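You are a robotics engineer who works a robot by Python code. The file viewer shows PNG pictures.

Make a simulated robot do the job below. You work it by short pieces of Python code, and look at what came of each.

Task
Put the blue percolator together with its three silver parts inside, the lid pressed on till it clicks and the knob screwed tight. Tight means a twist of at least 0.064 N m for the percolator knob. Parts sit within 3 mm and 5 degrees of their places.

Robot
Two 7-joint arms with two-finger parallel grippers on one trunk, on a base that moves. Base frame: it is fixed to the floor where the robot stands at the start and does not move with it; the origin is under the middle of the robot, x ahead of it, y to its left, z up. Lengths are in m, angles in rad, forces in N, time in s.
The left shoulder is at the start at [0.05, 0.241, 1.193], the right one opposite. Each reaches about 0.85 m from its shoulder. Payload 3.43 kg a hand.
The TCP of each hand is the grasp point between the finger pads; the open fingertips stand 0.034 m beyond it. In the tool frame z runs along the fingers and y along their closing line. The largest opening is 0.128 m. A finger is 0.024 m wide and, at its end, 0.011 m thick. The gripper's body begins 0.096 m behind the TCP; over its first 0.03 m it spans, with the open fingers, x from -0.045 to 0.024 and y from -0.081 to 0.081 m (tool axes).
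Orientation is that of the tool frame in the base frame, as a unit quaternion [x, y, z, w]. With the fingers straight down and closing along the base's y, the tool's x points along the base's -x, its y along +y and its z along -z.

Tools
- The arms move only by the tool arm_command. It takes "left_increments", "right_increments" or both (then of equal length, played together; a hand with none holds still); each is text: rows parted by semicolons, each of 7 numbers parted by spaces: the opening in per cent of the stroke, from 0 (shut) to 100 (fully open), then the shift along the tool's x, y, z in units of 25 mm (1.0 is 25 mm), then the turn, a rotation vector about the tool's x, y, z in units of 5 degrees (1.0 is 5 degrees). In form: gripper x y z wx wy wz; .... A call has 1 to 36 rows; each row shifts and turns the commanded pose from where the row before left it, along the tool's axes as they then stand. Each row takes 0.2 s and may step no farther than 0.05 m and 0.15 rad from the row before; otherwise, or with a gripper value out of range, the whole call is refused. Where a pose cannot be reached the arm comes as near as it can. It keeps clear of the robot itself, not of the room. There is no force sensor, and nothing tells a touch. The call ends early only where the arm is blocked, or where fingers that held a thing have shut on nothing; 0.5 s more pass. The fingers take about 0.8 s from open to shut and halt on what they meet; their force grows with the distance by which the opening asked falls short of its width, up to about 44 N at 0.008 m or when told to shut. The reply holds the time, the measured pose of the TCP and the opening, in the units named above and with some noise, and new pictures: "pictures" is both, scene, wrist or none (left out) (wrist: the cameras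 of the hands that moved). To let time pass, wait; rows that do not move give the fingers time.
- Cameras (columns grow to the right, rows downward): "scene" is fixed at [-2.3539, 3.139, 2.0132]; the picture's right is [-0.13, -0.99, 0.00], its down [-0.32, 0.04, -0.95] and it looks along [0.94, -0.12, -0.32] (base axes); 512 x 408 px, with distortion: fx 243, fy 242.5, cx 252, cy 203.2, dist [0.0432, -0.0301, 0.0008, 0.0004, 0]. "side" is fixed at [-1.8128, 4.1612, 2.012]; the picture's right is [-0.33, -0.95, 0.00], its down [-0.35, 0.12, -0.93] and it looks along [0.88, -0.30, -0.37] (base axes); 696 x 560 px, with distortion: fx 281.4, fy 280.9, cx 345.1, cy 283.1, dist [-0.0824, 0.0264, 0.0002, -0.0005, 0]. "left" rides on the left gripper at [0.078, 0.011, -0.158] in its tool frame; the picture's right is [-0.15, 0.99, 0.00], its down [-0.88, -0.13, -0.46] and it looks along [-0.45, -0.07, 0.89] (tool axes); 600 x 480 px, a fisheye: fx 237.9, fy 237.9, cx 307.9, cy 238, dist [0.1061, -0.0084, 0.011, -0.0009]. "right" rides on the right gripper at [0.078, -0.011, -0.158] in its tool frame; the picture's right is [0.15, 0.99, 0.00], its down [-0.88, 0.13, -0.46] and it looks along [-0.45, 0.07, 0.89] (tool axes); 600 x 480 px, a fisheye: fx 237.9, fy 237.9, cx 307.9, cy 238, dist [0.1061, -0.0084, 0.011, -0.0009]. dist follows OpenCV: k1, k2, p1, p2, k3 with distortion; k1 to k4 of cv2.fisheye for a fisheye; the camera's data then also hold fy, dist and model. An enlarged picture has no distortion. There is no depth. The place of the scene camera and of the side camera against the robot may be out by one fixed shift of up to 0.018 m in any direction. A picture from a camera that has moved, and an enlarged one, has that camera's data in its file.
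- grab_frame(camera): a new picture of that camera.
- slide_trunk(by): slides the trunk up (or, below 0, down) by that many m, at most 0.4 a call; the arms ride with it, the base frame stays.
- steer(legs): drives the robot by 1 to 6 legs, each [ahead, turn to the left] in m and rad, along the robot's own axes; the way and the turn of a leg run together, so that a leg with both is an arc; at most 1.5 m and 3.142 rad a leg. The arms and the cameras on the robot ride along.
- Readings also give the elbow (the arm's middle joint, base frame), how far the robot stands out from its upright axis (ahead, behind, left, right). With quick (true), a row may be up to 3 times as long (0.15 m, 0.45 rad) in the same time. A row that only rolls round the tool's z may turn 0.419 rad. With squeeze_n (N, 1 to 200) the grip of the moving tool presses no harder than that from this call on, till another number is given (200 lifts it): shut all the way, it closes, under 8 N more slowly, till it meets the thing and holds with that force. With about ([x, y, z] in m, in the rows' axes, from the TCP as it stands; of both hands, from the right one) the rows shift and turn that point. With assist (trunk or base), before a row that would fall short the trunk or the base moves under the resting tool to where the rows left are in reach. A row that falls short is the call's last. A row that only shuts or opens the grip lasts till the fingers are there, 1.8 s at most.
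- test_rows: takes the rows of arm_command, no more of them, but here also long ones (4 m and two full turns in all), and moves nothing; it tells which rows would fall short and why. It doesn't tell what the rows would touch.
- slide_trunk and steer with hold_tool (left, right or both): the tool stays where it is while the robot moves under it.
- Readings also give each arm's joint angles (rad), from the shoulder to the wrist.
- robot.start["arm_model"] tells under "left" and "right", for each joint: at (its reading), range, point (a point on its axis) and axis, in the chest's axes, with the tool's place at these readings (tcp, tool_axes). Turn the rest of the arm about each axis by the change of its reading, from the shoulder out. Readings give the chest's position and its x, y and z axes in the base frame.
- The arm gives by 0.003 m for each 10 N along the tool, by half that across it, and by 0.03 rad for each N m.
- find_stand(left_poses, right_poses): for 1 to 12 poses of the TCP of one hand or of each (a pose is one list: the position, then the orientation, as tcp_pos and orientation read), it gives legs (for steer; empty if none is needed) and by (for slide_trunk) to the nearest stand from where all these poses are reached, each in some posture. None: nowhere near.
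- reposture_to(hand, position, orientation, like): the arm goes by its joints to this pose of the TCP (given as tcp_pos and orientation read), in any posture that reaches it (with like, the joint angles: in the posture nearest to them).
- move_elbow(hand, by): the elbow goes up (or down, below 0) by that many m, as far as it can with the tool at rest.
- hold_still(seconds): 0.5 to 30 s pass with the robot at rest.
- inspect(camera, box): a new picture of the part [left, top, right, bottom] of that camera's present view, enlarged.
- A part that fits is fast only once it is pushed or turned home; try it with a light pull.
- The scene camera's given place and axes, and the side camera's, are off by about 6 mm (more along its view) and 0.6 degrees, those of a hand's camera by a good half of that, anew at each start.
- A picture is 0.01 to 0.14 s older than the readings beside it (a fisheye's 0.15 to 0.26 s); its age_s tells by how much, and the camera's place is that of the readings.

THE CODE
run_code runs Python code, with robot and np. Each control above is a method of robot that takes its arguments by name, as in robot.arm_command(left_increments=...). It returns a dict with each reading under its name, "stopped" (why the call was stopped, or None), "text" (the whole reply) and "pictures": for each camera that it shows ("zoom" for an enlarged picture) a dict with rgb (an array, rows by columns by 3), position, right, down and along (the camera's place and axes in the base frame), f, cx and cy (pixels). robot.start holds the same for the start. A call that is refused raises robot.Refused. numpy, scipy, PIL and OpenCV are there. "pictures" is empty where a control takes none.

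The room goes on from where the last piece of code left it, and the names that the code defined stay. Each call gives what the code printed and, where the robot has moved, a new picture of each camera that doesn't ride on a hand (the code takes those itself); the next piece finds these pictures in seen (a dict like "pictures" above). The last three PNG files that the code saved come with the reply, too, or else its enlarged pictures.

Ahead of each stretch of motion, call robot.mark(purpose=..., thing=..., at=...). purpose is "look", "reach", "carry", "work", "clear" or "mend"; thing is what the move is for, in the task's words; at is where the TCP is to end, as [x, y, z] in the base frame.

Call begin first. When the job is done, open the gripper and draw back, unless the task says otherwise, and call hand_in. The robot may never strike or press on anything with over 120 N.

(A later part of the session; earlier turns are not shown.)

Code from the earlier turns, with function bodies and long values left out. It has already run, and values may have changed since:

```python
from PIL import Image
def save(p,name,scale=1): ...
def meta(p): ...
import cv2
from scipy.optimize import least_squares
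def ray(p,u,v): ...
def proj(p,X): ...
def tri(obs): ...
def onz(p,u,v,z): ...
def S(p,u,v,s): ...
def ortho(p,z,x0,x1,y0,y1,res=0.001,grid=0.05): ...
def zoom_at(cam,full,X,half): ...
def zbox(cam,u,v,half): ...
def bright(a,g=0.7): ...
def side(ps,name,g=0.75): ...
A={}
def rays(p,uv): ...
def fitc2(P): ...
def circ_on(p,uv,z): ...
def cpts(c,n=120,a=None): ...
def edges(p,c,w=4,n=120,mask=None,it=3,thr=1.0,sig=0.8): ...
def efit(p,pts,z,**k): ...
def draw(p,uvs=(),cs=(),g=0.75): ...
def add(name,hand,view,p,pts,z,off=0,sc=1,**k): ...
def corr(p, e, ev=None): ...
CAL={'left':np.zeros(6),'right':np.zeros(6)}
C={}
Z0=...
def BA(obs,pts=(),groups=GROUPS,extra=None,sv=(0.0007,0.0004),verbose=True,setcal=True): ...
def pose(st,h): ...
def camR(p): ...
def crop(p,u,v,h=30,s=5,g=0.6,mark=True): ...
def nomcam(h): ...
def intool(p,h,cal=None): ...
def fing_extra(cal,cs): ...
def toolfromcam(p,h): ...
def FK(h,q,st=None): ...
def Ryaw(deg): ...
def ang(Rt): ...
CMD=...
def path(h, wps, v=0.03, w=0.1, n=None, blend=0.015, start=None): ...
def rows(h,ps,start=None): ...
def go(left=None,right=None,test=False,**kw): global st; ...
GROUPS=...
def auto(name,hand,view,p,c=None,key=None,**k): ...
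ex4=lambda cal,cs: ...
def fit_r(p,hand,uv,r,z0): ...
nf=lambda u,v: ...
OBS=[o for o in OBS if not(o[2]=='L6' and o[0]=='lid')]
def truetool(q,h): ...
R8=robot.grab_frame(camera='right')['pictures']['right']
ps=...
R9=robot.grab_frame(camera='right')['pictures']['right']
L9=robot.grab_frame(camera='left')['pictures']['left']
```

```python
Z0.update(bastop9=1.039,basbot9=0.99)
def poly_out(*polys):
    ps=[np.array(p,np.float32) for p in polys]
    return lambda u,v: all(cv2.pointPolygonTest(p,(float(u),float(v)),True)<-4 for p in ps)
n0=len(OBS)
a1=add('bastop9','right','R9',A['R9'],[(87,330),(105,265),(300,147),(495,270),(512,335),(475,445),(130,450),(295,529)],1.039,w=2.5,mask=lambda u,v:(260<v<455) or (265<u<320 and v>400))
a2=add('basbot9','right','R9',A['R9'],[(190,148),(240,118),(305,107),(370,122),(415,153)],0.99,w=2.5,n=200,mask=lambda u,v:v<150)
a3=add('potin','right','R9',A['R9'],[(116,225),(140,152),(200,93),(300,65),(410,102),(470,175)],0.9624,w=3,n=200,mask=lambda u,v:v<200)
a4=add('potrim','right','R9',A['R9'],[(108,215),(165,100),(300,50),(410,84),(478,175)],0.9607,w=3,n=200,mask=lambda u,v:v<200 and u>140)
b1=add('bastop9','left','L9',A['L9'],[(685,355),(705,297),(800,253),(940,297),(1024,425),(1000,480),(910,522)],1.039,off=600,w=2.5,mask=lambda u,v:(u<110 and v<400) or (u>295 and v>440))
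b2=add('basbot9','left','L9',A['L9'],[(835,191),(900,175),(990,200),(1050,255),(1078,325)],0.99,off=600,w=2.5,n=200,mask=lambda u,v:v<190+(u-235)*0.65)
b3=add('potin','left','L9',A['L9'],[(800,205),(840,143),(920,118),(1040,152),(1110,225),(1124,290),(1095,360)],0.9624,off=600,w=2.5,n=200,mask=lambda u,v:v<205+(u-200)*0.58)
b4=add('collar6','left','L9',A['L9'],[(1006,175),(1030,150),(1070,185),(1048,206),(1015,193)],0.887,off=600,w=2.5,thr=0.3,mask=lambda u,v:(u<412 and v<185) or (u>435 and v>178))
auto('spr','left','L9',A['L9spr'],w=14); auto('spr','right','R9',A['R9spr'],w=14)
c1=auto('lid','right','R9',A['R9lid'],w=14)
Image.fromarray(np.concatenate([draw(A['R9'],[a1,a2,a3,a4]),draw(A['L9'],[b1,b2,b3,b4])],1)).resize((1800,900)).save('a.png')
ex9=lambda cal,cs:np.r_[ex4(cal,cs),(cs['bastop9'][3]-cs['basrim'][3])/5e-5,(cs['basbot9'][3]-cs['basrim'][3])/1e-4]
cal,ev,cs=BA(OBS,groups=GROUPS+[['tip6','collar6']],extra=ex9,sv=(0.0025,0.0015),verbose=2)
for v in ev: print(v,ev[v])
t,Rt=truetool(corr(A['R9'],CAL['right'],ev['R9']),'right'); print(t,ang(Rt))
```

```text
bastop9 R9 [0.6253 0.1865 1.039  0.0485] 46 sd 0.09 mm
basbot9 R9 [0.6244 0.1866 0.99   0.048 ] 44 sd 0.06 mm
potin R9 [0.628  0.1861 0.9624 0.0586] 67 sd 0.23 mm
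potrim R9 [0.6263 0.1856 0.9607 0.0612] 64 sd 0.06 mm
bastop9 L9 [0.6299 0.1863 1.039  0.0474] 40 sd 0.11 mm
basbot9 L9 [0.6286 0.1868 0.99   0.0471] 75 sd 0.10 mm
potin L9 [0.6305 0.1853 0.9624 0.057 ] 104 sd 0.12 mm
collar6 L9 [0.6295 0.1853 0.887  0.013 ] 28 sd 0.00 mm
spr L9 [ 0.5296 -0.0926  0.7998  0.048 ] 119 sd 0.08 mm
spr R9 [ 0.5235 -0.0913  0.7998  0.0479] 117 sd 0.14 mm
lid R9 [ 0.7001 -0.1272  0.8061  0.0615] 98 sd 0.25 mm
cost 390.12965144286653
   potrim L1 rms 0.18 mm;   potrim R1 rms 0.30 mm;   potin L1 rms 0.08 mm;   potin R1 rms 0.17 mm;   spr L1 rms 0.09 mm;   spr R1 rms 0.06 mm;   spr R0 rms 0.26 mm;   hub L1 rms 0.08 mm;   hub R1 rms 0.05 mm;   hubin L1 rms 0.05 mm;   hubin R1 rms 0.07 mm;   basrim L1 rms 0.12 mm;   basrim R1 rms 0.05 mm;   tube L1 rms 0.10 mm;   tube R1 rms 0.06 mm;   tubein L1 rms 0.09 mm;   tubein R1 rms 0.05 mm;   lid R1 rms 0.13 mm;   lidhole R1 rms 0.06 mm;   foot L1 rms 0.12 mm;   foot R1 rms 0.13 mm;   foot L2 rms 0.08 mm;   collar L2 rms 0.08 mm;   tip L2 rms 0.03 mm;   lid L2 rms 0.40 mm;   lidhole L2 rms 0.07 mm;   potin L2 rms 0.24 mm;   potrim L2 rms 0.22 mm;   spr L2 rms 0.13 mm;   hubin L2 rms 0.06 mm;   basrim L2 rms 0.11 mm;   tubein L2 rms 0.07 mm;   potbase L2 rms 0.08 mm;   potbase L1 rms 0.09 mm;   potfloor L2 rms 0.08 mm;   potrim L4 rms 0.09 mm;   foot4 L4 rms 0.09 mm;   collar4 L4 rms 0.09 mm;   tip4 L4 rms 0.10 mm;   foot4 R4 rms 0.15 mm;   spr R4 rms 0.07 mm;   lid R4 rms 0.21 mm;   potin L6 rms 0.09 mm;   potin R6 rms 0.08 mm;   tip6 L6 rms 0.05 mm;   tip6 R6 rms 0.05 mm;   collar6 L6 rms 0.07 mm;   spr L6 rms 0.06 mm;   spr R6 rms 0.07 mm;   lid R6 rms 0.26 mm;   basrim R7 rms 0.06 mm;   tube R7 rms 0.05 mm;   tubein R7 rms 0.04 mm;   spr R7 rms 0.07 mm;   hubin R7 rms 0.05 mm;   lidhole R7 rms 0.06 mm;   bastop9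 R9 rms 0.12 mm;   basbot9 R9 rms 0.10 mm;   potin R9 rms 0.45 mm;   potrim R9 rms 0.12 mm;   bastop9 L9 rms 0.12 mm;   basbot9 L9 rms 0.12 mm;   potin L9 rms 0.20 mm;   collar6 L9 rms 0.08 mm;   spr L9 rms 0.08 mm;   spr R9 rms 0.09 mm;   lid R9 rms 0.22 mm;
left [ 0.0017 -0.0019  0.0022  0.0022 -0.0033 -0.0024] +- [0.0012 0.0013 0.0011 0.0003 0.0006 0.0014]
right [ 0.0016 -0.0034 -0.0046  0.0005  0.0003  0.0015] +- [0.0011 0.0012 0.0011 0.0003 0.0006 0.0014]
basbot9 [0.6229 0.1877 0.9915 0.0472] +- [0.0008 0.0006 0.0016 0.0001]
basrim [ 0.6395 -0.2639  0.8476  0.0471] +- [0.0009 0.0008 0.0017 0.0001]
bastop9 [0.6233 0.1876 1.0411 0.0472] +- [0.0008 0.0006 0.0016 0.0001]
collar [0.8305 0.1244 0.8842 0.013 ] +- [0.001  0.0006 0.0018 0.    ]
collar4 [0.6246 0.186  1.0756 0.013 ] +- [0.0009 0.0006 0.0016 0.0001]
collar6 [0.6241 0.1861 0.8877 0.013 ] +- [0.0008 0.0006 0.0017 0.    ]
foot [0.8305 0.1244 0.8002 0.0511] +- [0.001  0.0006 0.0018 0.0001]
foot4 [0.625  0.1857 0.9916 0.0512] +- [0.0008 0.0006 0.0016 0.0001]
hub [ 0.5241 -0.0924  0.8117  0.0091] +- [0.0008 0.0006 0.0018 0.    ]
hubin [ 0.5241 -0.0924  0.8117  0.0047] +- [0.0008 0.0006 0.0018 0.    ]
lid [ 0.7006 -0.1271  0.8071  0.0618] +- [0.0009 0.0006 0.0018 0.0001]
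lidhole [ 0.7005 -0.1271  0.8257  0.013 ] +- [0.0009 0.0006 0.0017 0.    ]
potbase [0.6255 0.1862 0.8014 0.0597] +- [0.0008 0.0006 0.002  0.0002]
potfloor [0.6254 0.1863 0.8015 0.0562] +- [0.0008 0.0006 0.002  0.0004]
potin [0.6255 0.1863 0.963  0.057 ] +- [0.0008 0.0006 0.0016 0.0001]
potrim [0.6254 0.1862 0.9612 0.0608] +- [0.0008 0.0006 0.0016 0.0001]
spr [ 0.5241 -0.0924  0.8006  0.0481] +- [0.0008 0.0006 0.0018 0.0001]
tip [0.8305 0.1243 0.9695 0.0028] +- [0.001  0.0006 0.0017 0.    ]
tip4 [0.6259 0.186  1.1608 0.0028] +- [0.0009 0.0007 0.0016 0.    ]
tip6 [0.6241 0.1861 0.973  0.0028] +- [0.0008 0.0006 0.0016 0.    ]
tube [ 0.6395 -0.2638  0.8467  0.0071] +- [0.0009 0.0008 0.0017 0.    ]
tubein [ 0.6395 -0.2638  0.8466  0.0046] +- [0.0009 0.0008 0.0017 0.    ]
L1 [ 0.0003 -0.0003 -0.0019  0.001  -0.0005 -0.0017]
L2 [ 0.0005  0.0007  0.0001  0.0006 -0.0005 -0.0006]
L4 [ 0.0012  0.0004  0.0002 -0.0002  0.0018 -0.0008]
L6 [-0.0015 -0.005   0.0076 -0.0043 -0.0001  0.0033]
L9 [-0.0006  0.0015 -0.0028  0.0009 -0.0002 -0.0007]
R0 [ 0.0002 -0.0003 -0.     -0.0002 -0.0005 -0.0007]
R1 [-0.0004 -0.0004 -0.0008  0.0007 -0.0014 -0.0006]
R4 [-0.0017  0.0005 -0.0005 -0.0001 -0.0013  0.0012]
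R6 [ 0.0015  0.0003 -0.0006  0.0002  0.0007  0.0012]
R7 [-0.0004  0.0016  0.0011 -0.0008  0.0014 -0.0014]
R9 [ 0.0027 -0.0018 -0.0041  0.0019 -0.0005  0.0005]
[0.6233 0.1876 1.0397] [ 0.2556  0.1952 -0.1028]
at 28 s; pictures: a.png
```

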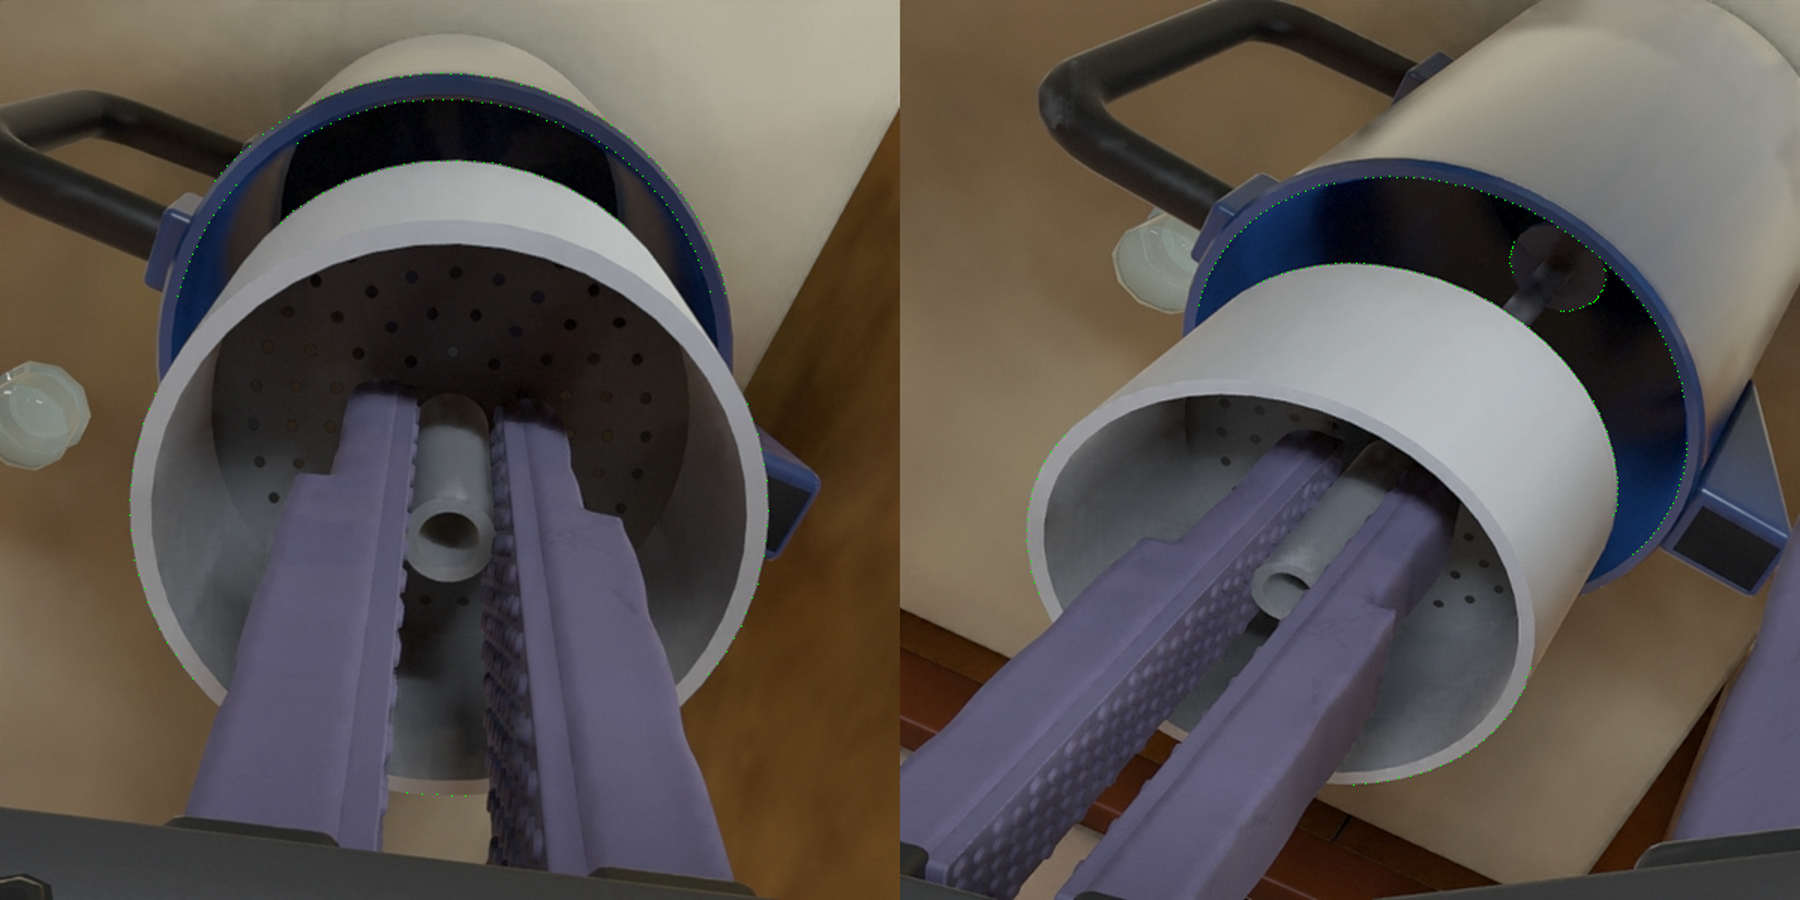

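```python
OBS=[o for o in OBS if not(o[2]=='R9' and o[0]=='potin')]
go(right=path('right',[([0.6251,0.1855,1.0245],None,None)],v=0.012))
def pic(h): return robot.grab_frame(camera=h)['pictures'][h]
def track(q,c,w=6,n=160,mask=None,amask=None,**k):
    # edge points for circle c with corrected camera q
    m=mask
    if amask is not None:
        def m(u,v):
            X=onz(q,u,v,c[2]); a=np.degrees(np.arctan2(X[1]-c[1],X[0]-c[0]))%360
            return amask(a) and (mask is None or mask(u,v))
    return edges(q,np.array(c,float),w=w,n=n,mask=m,**k)
def angs(name,view):
    o=[o for o in OBS if o[0]==name and o[2]==view][0]; q=corr(o[3],CAL[o[1]]); c=circ_on(q,o[4],C[name][2])
    oo,d=rays(q,o[4]); P=oo+d*((c[2]-oo[2])/d[:,2])[:,None]; a=np.degrees(np.arctan2(P[:,1]-c[1],P[:,0]-c[0]))%360
    return lambda x: np.min(abs((a-x+180)%360-180))<3
def local(obs,free,extra=None,sv=(0.0025,0.0015)):
    # known circles from C stay fixed; free: name -> initial circle (radius fixed)
    views=sorted({o[2] for o in obs}); fn=list(free)
    def un(x): return {v:x[6*i:6*i+6] for i,v in enumerate(views)},{n:np.r_[x[6*len(views)+3*i:6*len(views)+3*i+3],free[n][3]] for i,n in enumerate(fn)}
    def res(x,rep=False):
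        ev,cs=un(x); r=[]
        for v in ev: r+=[ev[v][:3]/sv[0],ev[v][3:]/sv[1]]
        for n,h,v,p,uv in obs:
            q=corr(p,CAL[h],ev[v]); c=cs[n] if n in cs else C[n]; o,d=rays(q,uv); t=(c[2]-o[2])/d[:,2]; P=o+d*t[:,None]
            e=(np.hypot(P[:,0]-c[0],P[:,1]-c[1])-c[3]); s=np.hypot(0.25*t.mean()/p['f'],0.00005); r.append(e/s/np.sqrt(len(e)/5))
            if rep: print(n,v,len(e),'%.2f;'%(1e3*np.sqrt((e**2).mean())),end=' ')
        if extra: r.append(np.atleast_1d(extra(cs)))
        return np.concatenate(r)
    s=least_squares(res,np.concatenate([np.zeros(6*len(views))]+[np.array(free[n][:3]) for n in fn]),x_scale=0.001,method='lm')
    res(s.x,True); print(); ev,cs=un(s.x); sd=un(np.sqrt(np.diag(np.linalg.inv(s.jac.T@s.jac))))[1]
    for n in cs: print(n,cs[n],'+-',sd[n][:3])
    for v in ev: print(v,ev[v])
    return ev,cs
R10=pic('right');L10=pic('left')
A['R10']=zoom_at('right',R10,[0.624,0.187,0.995],85); A['L10']=zoom_at('left',L10,[0.624,0.187,0.98],55)
A['L10spr']=zoom_at('left',L10,C['spr'][:3],28); A['R10spr']=zoom_at('right',R10,C['spr'][:3],32)
dd=np.array([0.0011,-0.0015,-0.0155,0]); free={'bastop9':C['bastop9']+dd,'basbot9':C['basbot9']+dd}
ob=[]
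for h,v,v0,names in (('right','R10','R9',['bastop9','basbot9','potrim']),('left','L10','L9',['bastop9','basbot9','potin'])):
    for n in names:
        uv,c,sd=track(corr(A[v],CAL[h]),free.get(n,C[n]),w=6,amask=angs(n,v0)); ob.append((n,h,v,A[v],uv))
    uv,c,sd=track(corr(A[v+'spr'],CAL[h]),C['spr'],w=14); ob.append(('spr',h,v,A[v+'spr'],uv))
ev,cs=local(ob,free)
print('tip',C['tip6'])
Image.fromarray(np.concatenate([draw(A[v],[o[4] for o in ob if o[3] is A[v]]) for v in('R10','L10')],1)).resize((1800,900)).save('a.png')
```

```text
t 29.5 right cmd [0.6251 0.1855 1.0245] read-cmd mm [-0.3  0.7 -0.3] fk-cmd [-0.2  1.8  0.1] ang [0.23 0.   0.11] w 0.013 
    elbow [0.5626, -0.1103, 1.2416] q [1.738, -0.298, -1.548, 1.066, 1.723, -1.621, 1.421] chest [0.2182, 0.0062, 1.1926]
bastop9 R10 64 0.05; basbot9 R10 36 0.06; potrim R10 56 0.08; spr R10 151 0.06; bastop9 L10 57 0.09; basbot9 L10 57 0.06; potin L10 81 0.09; spr L10 158 0.07; 
bastop9 [0.6255 0.1872 1.0271 0.0472] +- [0.0001 0.0001 0.0002]
basbot9 [0.6254 0.1873 0.9775 0.0472] +- [0.0001 0.0001 0.0002]
L10 [ 0.0001  0.0008 -0.0025  0.0008  0.0002 -0.0006]
R10 [-0.      0.0025 -0.0013  0.0009  0.001   0.0002]
tip [0.6241 0.1861 0.973  0.0028]
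at 30 s; pictures: scene, side, a.png
```

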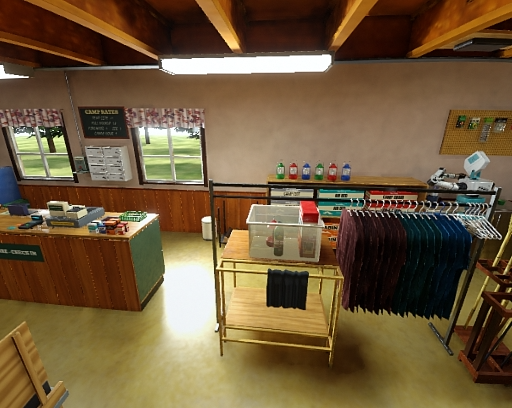

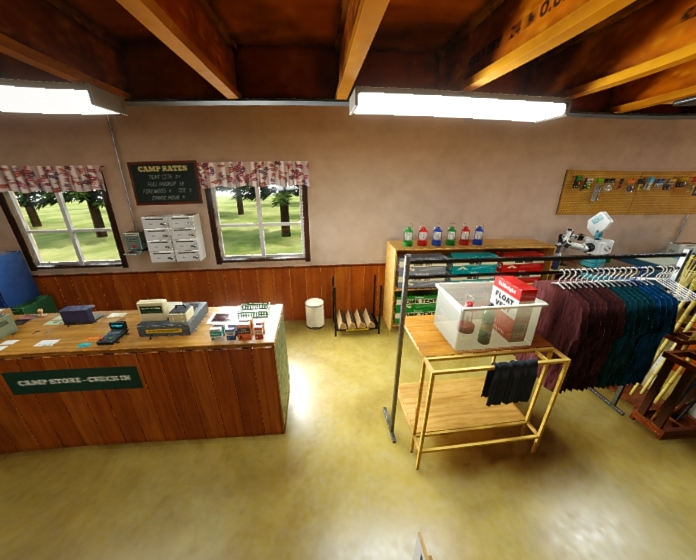

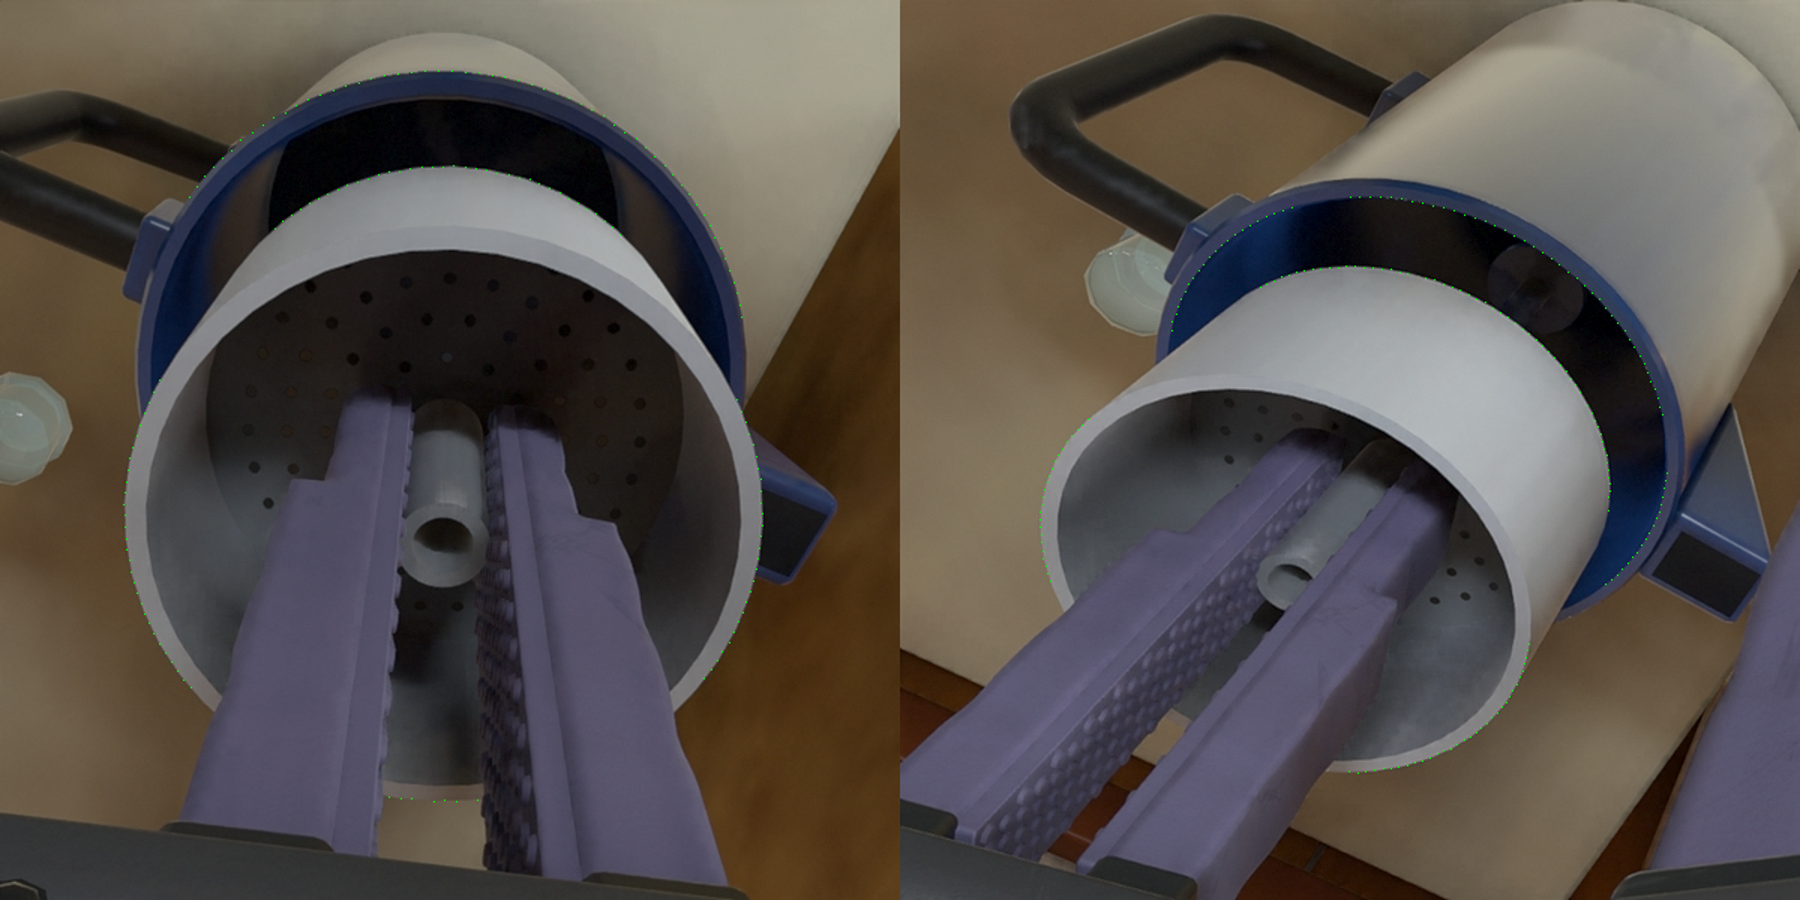

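```python
import time
def meas_basket(dd,tag='10',names_r=['bastop9','basbot9','potrim'],names_l=['bastop9','basbot9','potin']):
    Rf=pic('right');Lf=pic('left'); free={n:C[n]+dd for n in ('bastop9','basbot9') if n in names_r+names_l}
    zc=max(0.96,C['bastop9'][2]+dd[2]-0.03)
    A['R'+tag]=zoom_at('right',Rf,[0.624,0.187,zc],88); A['L'+tag]=zoom_at('left',Lf,[0.624,0.187,zc-0.01],55)
    A['L'+tag+'spr']=zoom_at('left',Lf,C['spr'][:3],28); A['R'+tag+'spr']=zoom_at('right',Rf,C['spr'][:3],32)
    ob=[]
    for h,v,v0,names in (('right','R'+tag,'R9',names_r),('left','L'+tag,'L9',names_l)):
        for n in names:
            uv,c,sd=track(corr(A[v],CAL[h]),free.get(n,C[n]),w=6,amask=angs(n,v0)); ob.append((n,h,v,A[v],uv))
        uv,c,sd=track(corr(A[v+'spr'],CAL[h]),C['spr'],w=14); ob.append(('spr',h,v,A[v+'spr'],uv))
    ev,cs=local(ob,free)
    print('tip',C['tip6'],'tool by cam',toolfromcam(Rf,'right')[0],Rf['age_s'])
    Image.fromarray(np.concatenate([draw(A[v],[o[4] for o in ob if o[3] is A[v]]) for v in('R'+tag,'L'+tag)],1)).save('a.png')
    return cs
print(toolfromcam(R9,'right')[0],toolfromcam(R10,'right')[0])
cs=meas_basket(np.array([0.0018,-0.001,-0.015,0]))
```

```text
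[0.6242 0.1862 1.0405] [0.6249 0.1857 1.0254]
bastop9 R10 65 0.07; basbot9 R10 36 0.05; potrim R10 53 0.07; spr R10 152 0.06; bastop9 L10 57 0.09; basbot9 L10 60 0.08; potin L10 87 0.10; spr L10 158 0.07; 
bastop9 [0.6255 0.1872 1.0271 0.0472] +- [0.0001 0.0001 0.0002]
basbot9 [0.6254 0.1872 0.9774 0.0472] +- [0.0001 0.0001 0.0002]
L10 [ 0.0002  0.0007 -0.0026  0.0009  0.0002 -0.0005]
R10 [-0.0002  0.0023 -0.0011  0.001   0.001   0.0002]
tip [0.6241 0.1861 0.973  0.0028] tool by cam [0.6249 0.1857 1.0254] 0.205
at 30 s; pictures: a.png
```

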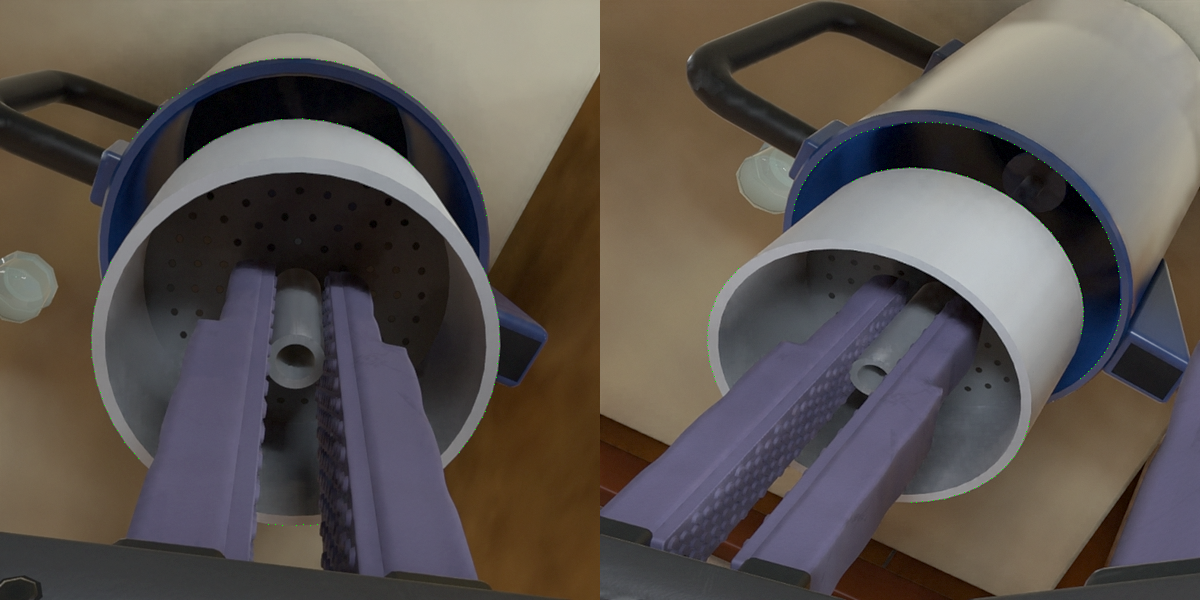

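```python
go(right=path('right',[(CMD['right'][0]+[-0.0011,-0.0011,-0.0027],None,None)],n=1))
cs=meas_basket(np.array([0.001,-0.0015,-0.0168,0]))
```

```text
t 30.0 right cmd [0.624  0.1844 1.0218] read-cmd mm [-0.2 -0.5  0.4] fk-cmd [-1.   1.1 -1.2] ang [0.23 0.   0.11] w 0.013 
    elbow [0.5647, -0.1104, 1.2396] q [1.731, -0.29, -1.552, 1.086, 1.719, -1.616, 1.431] chest [0.2183, 0.0061, 1.1926]
bastop9 R10 34 0.50; basbot9 R10 36 0.36; potrim R10 51 0.40; spr R10 152 0.15; bastop9 L10 56 0.49; basbot9 L10 61 0.39; potin L10 75 0.38; spr L10 160 0.14; 
bastop9 [0.6265 0.187  1.025  0.0472] +- [0.0001 0.0001 0.0002]
basbot9 [0.6249 0.1864 0.9752 0.0472] +- [0.0001 0.0001 0.0002]
L10 [ 0.0015  0.0019 -0.0033  0.0015  0.001  -0.0017]
R10 [-0.0008  0.0083  0.0027 -0.0006  0.0023 -0.0041]
tip [0.6241 0.1861 0.973  0.0028] tool by cam [0.6246 0.1842 1.0222] 0.203
at 30 s; pictures: scene, side, a.png
```

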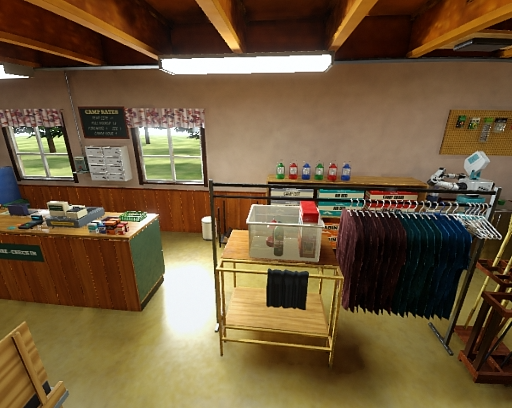

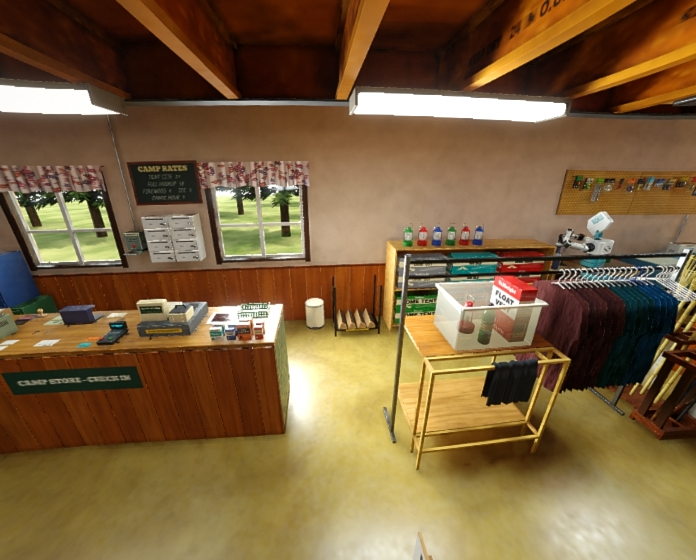

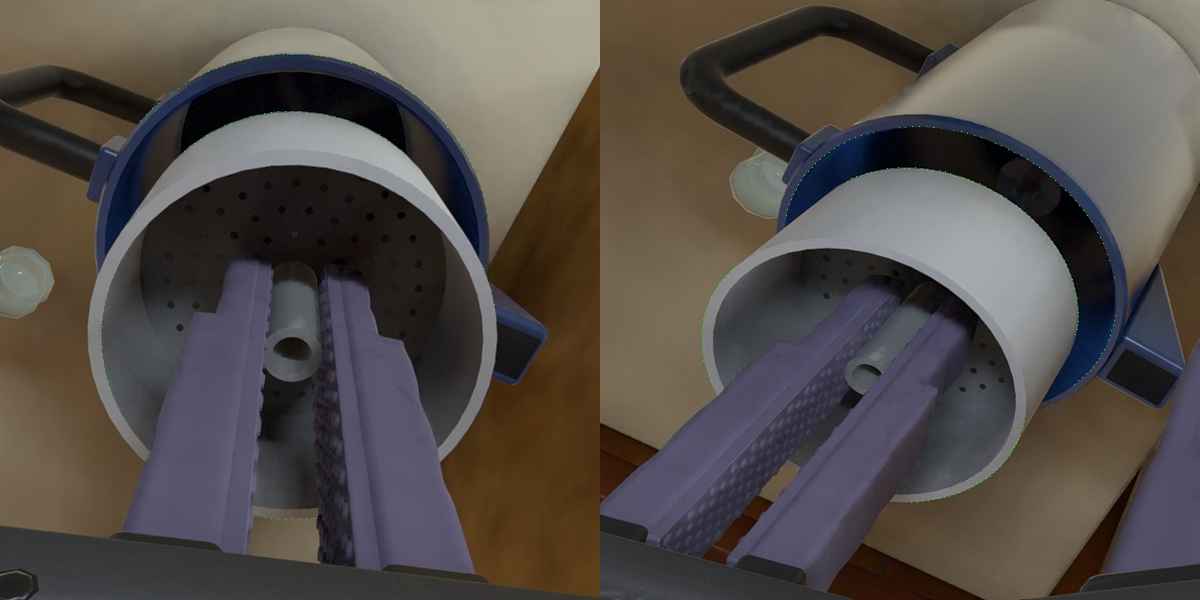

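```python
cs=meas_basket(np.array([0.0005,-0.003,-0.0182,0]))
```

```text
bastop9 R10 65 0.06; basbot9 R10 36 0.06; potrim R10 52 0.08; spr R10 151 0.06; bastop9 L10 57 0.09; basbot9 L10 60 0.08; potin L10 86 0.10; spr L10 158 0.08; 
bastop9 [0.6249 0.1865 1.0253 0.0472] +- [0.0001 0.0001 0.0002]
basbot9 [0.6248 0.1866 0.9754 0.0472] +- [0.0001 0.0001 0.0002]
L10 [ 0.0003  0.0009 -0.0031  0.0013  0.0002 -0.0008]
R10 [ 0.0009 -0.     -0.0005  0.0023  0.0016 -0.001 ]
tip [0.6241 0.1861 0.973  0.0028] tool by cam [0.6246 0.1842 1.0222] 0.203
at 30 s; pictures: a.png
```

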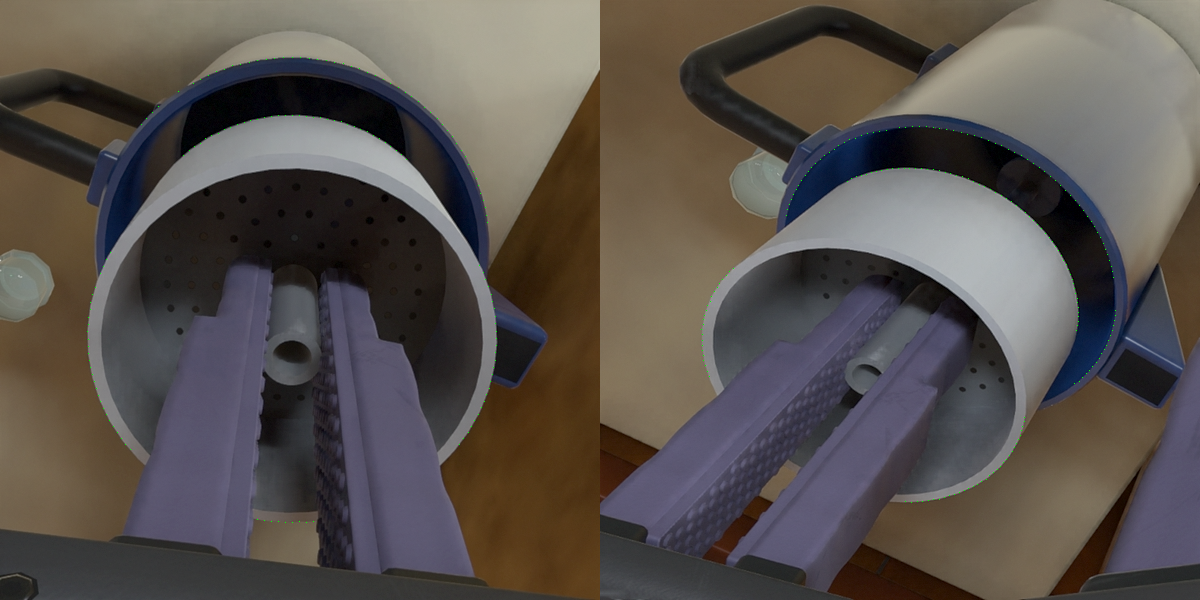

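```python
p0=CMD['right'][0].copy(); R_=CMD['right'][1]
go(right=[(p0+[-0.0004,-0.0005,-dz],R_,0.) for dz in (0.002,0.004,0.007,0.011,0.015)])
cs=meas_basket(np.array([0.0001,-0.0035,-0.0332,0]))
```

```text
t 31.3 right cmd [0.6236 0.1839 1.0068] read-cmd mm [1.  1.4 0.7] fk-cmd [-0.   1.6 -0. ] ang [0.11 0.   0.11] w 0.013 
    elbow [0.5653, -0.1147, 1.2315] q [1.705, -0.286, -1.567, 1.096, 1.702, -1.595, 1.436] chest [0.2183, 0.0062, 1.1926]
bastop9 R10 64 0.06; basbot9 R10 36 0.06; potrim R10 54 0.07; spr R10 154 0.06; bastop9 L10 55 0.10; basbot9 L10 58 0.07; potin L10 86 0.10; spr L10 160 0.07; 
bastop9 [0.6237 0.1851 1.0104 0.0472] +- [0.0001 0.0001 0.0002]
basbot9 [0.6236 0.1852 0.9607 0.0472] +- [0.0001 0.0001 0.0002]
L10 [ 0.0001  0.0005 -0.0026  0.001   0.0001 -0.0004]
R10 [ 0.0008 -0.     -0.0027  0.001   0.0006 -0.0017]
tip [0.6241 0.1861 0.973  0.0028] tool by cam [0.6244 0.1842 1.0072] 0.197
at 31 s; pictures: scene, side, a.png
```

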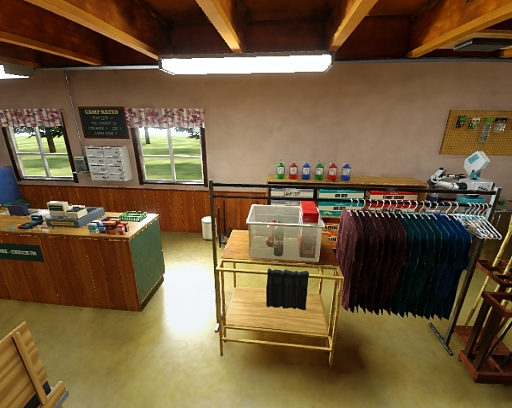

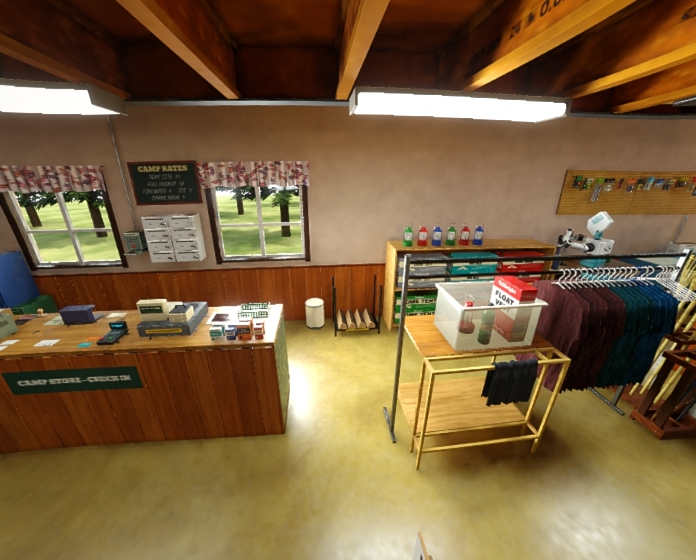

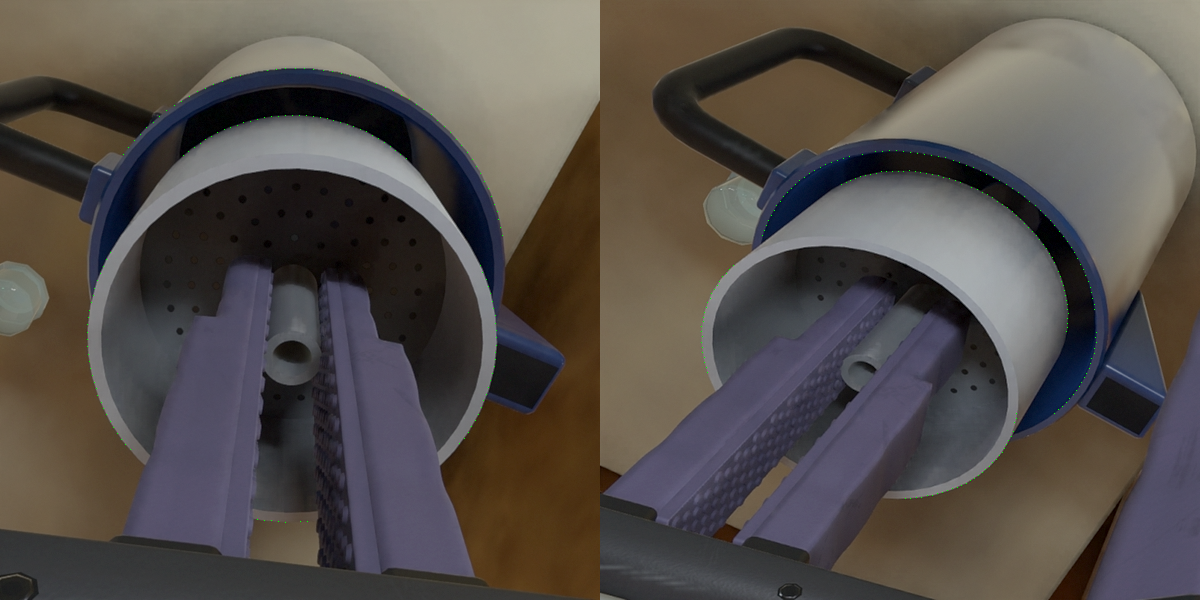

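```python
go(right=path('right',[([0.6243,0.1848,0.990],None,None),([0.6244,0.1850,0.9328],None,None)],v=0.014,blend=0.005))
R11=pic('right');L11=pic('left')
A['R11']=zoom_at('right',R11,[0.624,0.187,0.955],115); A['L11']=zoom_at('left',L11,[0.624,0.187,0.96],48)
side([A['R11'],A['L11']],'a.png')
```

```text
t 33.2 right cmd [0.6244 0.185  0.9328] read-cmd mm [-0.6 -0.8  4.4] fk-cmd [-0.1  0.4  4.5] ang [ 0.11 -0.11  0.11] w 0.013 
    elbow [0.5684, -0.1108, 1.193] q [1.574, -0.291, -1.649, 1.1, 1.609, -1.501, 1.442] chest [0.2181, 0.0056, 1.1936]
at 33 s; pictures: scene, side, a.png
```

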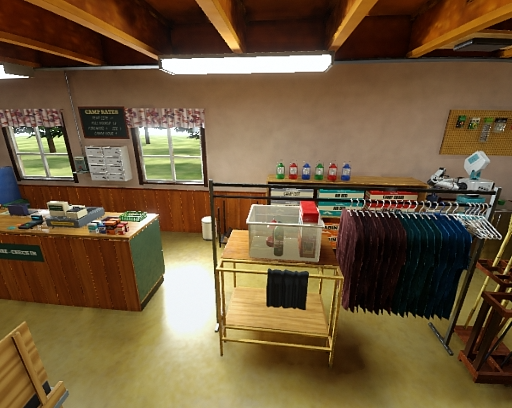

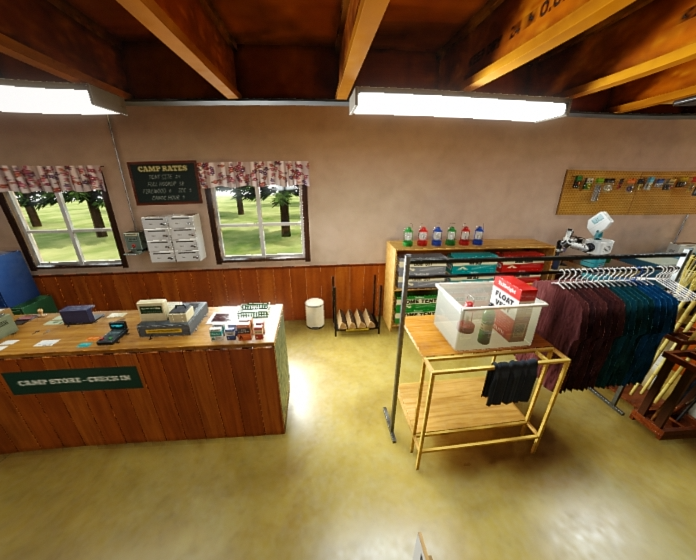

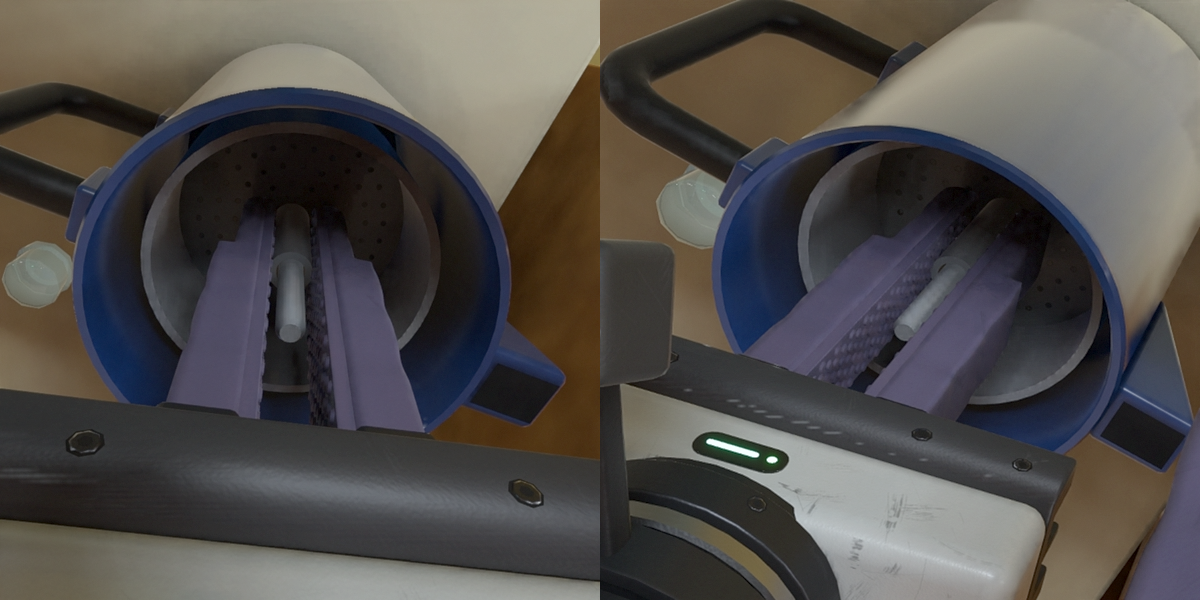

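```python
def man(p,pts,z,off=0,**k):
    return efit(p,np.array(pts,float)-[off,0],z,**k)[0]
A['L11spr']=zoom_at('left',L11,C['spr'][:3],28); A['R11spr']=zoom_at('right',R11,C['spr'][:3],36)
ob=[('potin','right','R11',A['R11'],man(A['R11'],[(83,290),(110,205),(180,135),(290,107),(420,148),(490,235),(499,300),(460,395),(110,378)],0.963,w=2.5,n=160,mask=lambda u,v:v<385)),
('bas','right','R11',A['R11'],man(A['R11'],[(141,255),(175,170),(290,122),(400,166),(440,260),(415,335),(170,336)],0.94,w=2.5,n=160,mask=lambda u,v:(170<v<340) or 268<u<305)),
('tip','right','R11',A['R11'],man(A['R11'],[(280,333),(289,324),(299,333),(290,342)],0.973,w=2,thr=0.3)),
('potin','left','L11',A['L11'],man(A['L11'],[(721,265),(770,172),(870,140),(1000,175),(1090,265),(1110,340),(1080,425)],0.963,off=600,w=2.5,n=160,mask=lambda u,v:v<330 or (u>450 and v<440))),
('bas','left','L11',A['L11'],man(A['L11'],[(798,240),(830,168),(880,146),(1103,300),(1070,372),(990,404)],0.94,off=600,w=2.5,n=160,mask=lambda u,v:(u<260 and v<280) or (u>385 and v>320))),
('tip','left','L11',A['L11'],man(A['L11'],[(894,331),(902,323),(913,333),(905,341)],0.973,off=600,w=2,thr=0.3))]
for h,v in (('right','R11'),('left','L11')):
    ob.append(('spr',h,v,A[v+'spr'],track(corr(A[v+'spr'],CAL[h]),C['spr'],w=14)[0]))
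ev,cs=local(ob,{'bas':np.array([0.624,0.186,0.94,0.0472]),'tip':C['tip6']})
print(C['potin'])
Image.fromarray(np.concatenate([draw(A[v],[o[4] for o in ob if o[3] is A[v]]) for v in('R11','L11')],1)).save('a.png')
```

```text
potin R11 84 0.23; bas R11 79 0.09; tip R11 114 0.11; potin L11 83 0.13; bas L11 61 0.11; tip L11 92 0.10; spr R11 159 0.08; spr L11 159 0.07; 
bas [0.624  0.1858 0.9376 0.0472] +- [0.0001 0.0001 0.0001]
tip [0.6237 0.1859 0.973  0.0028] +- [0.0002 0.0001 0.0002]
L11 [ 0.0022 -0.     -0.0026  0.0003  0.0008  0.0009]
R11 [ 0.0005  0.0001 -0.0021  0.0015 -0.001   0.0003]
[0.6255 0.1863 0.963  0.057 ]
at 33 s; pictures: a.png
```

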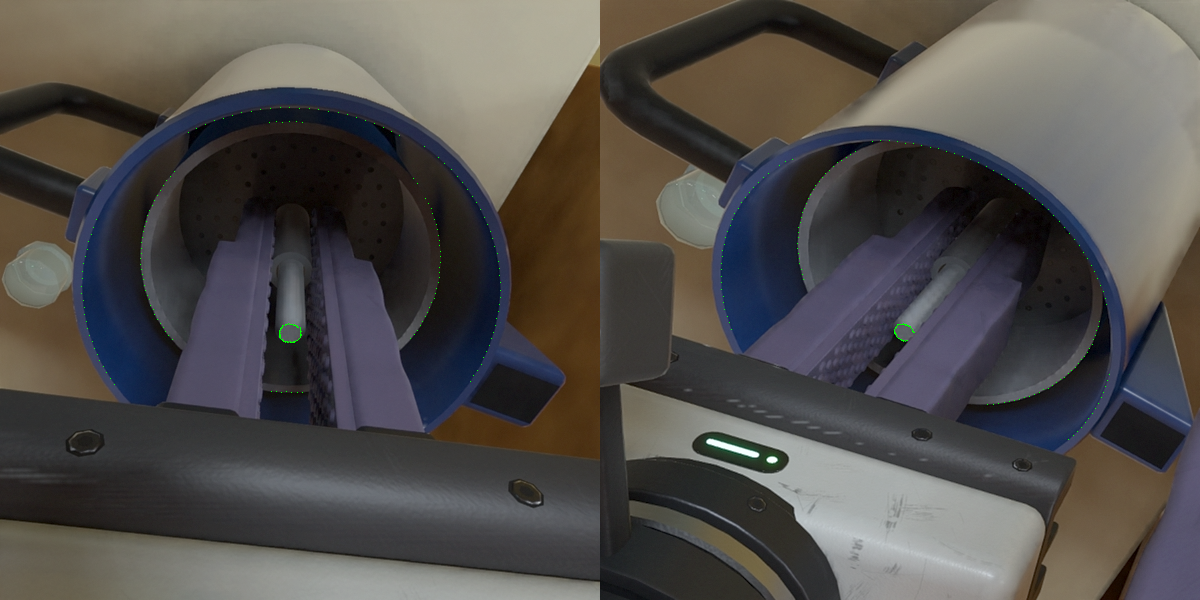

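```python
C['bas']=cs['bas']
robot.mark(purpose='clear',thing='percolator basket (silver part)',at=[0.6244,0.185,1.03])
c=CMD['right']; s0=[c[0],c[1],25.]
ps=[tuple(s0)]+path('right',[([0.6244,0.185,1.03],None,None)],v=0.035,start=s0)
go(right=ps)
robot.mark(purpose='reach',thing='percolator basket cover (silver part)',at=[0.524,-0.0924,0.836])
R12=pic('right');L12=pic('left')
A['R12']=zoom_at('right',R12,[0.624,0.187,0.955],75); A['L12']=zoom_at('left',L12,[0.624,0.187,0.96],48)
A['L12spr']=zoom_at('left',L12,C['spr'][:3],28); A['R12spr']=zoom_at('right',R12,C['spr'][:3],36)
ps=path('right',[([0.615,0.15,1.04],None,None),([0.555,0.0,1.02],None,30),([0.524,-0.0924,0.92],None,32),([0.524,-0.0924,0.865],None,None)],v=0.038,blend=0.02)
go(right=ps)
R13=pic('right'); A['R13']=zoom_at('right',R13,C['spr'][:3],60)
side([A['R12'],A['L12'],A['R13']],'a.png')
```

```text
t 35.2 right cmd [0.6244 0.185  1.03  ] read-cmd mm [-0.6  0.1 -1.3] fk-cmd [-1.3  0.3  1.3] ang [ 0.23 -0.11  0.11] w 0.0317 
    elbow [0.5622, -0.1056, 1.2416] q [1.733, -0.295, -1.524, 1.075, 1.707, -1.642, 1.429] chest [0.2184, 0.0053, 1.1948]
t 38.3 right cmd [ 0.524  -0.0924  0.865 ] read-cmd mm [-0.2  0.8 -0.5] fk-cmd [-0.9 -0.2  0.5] ang [ 0.23  0.11 -0.  ] w 0.0389 
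    elbow [0.55, -0.3874, 1.1564] q [1.438, 0.637, -1.798, 2.265, 1.293, -1.407, 1.712] chest [0.2184, 0.0055, 1.1947]
at 38 s; pictures: scene, side, a.png
```

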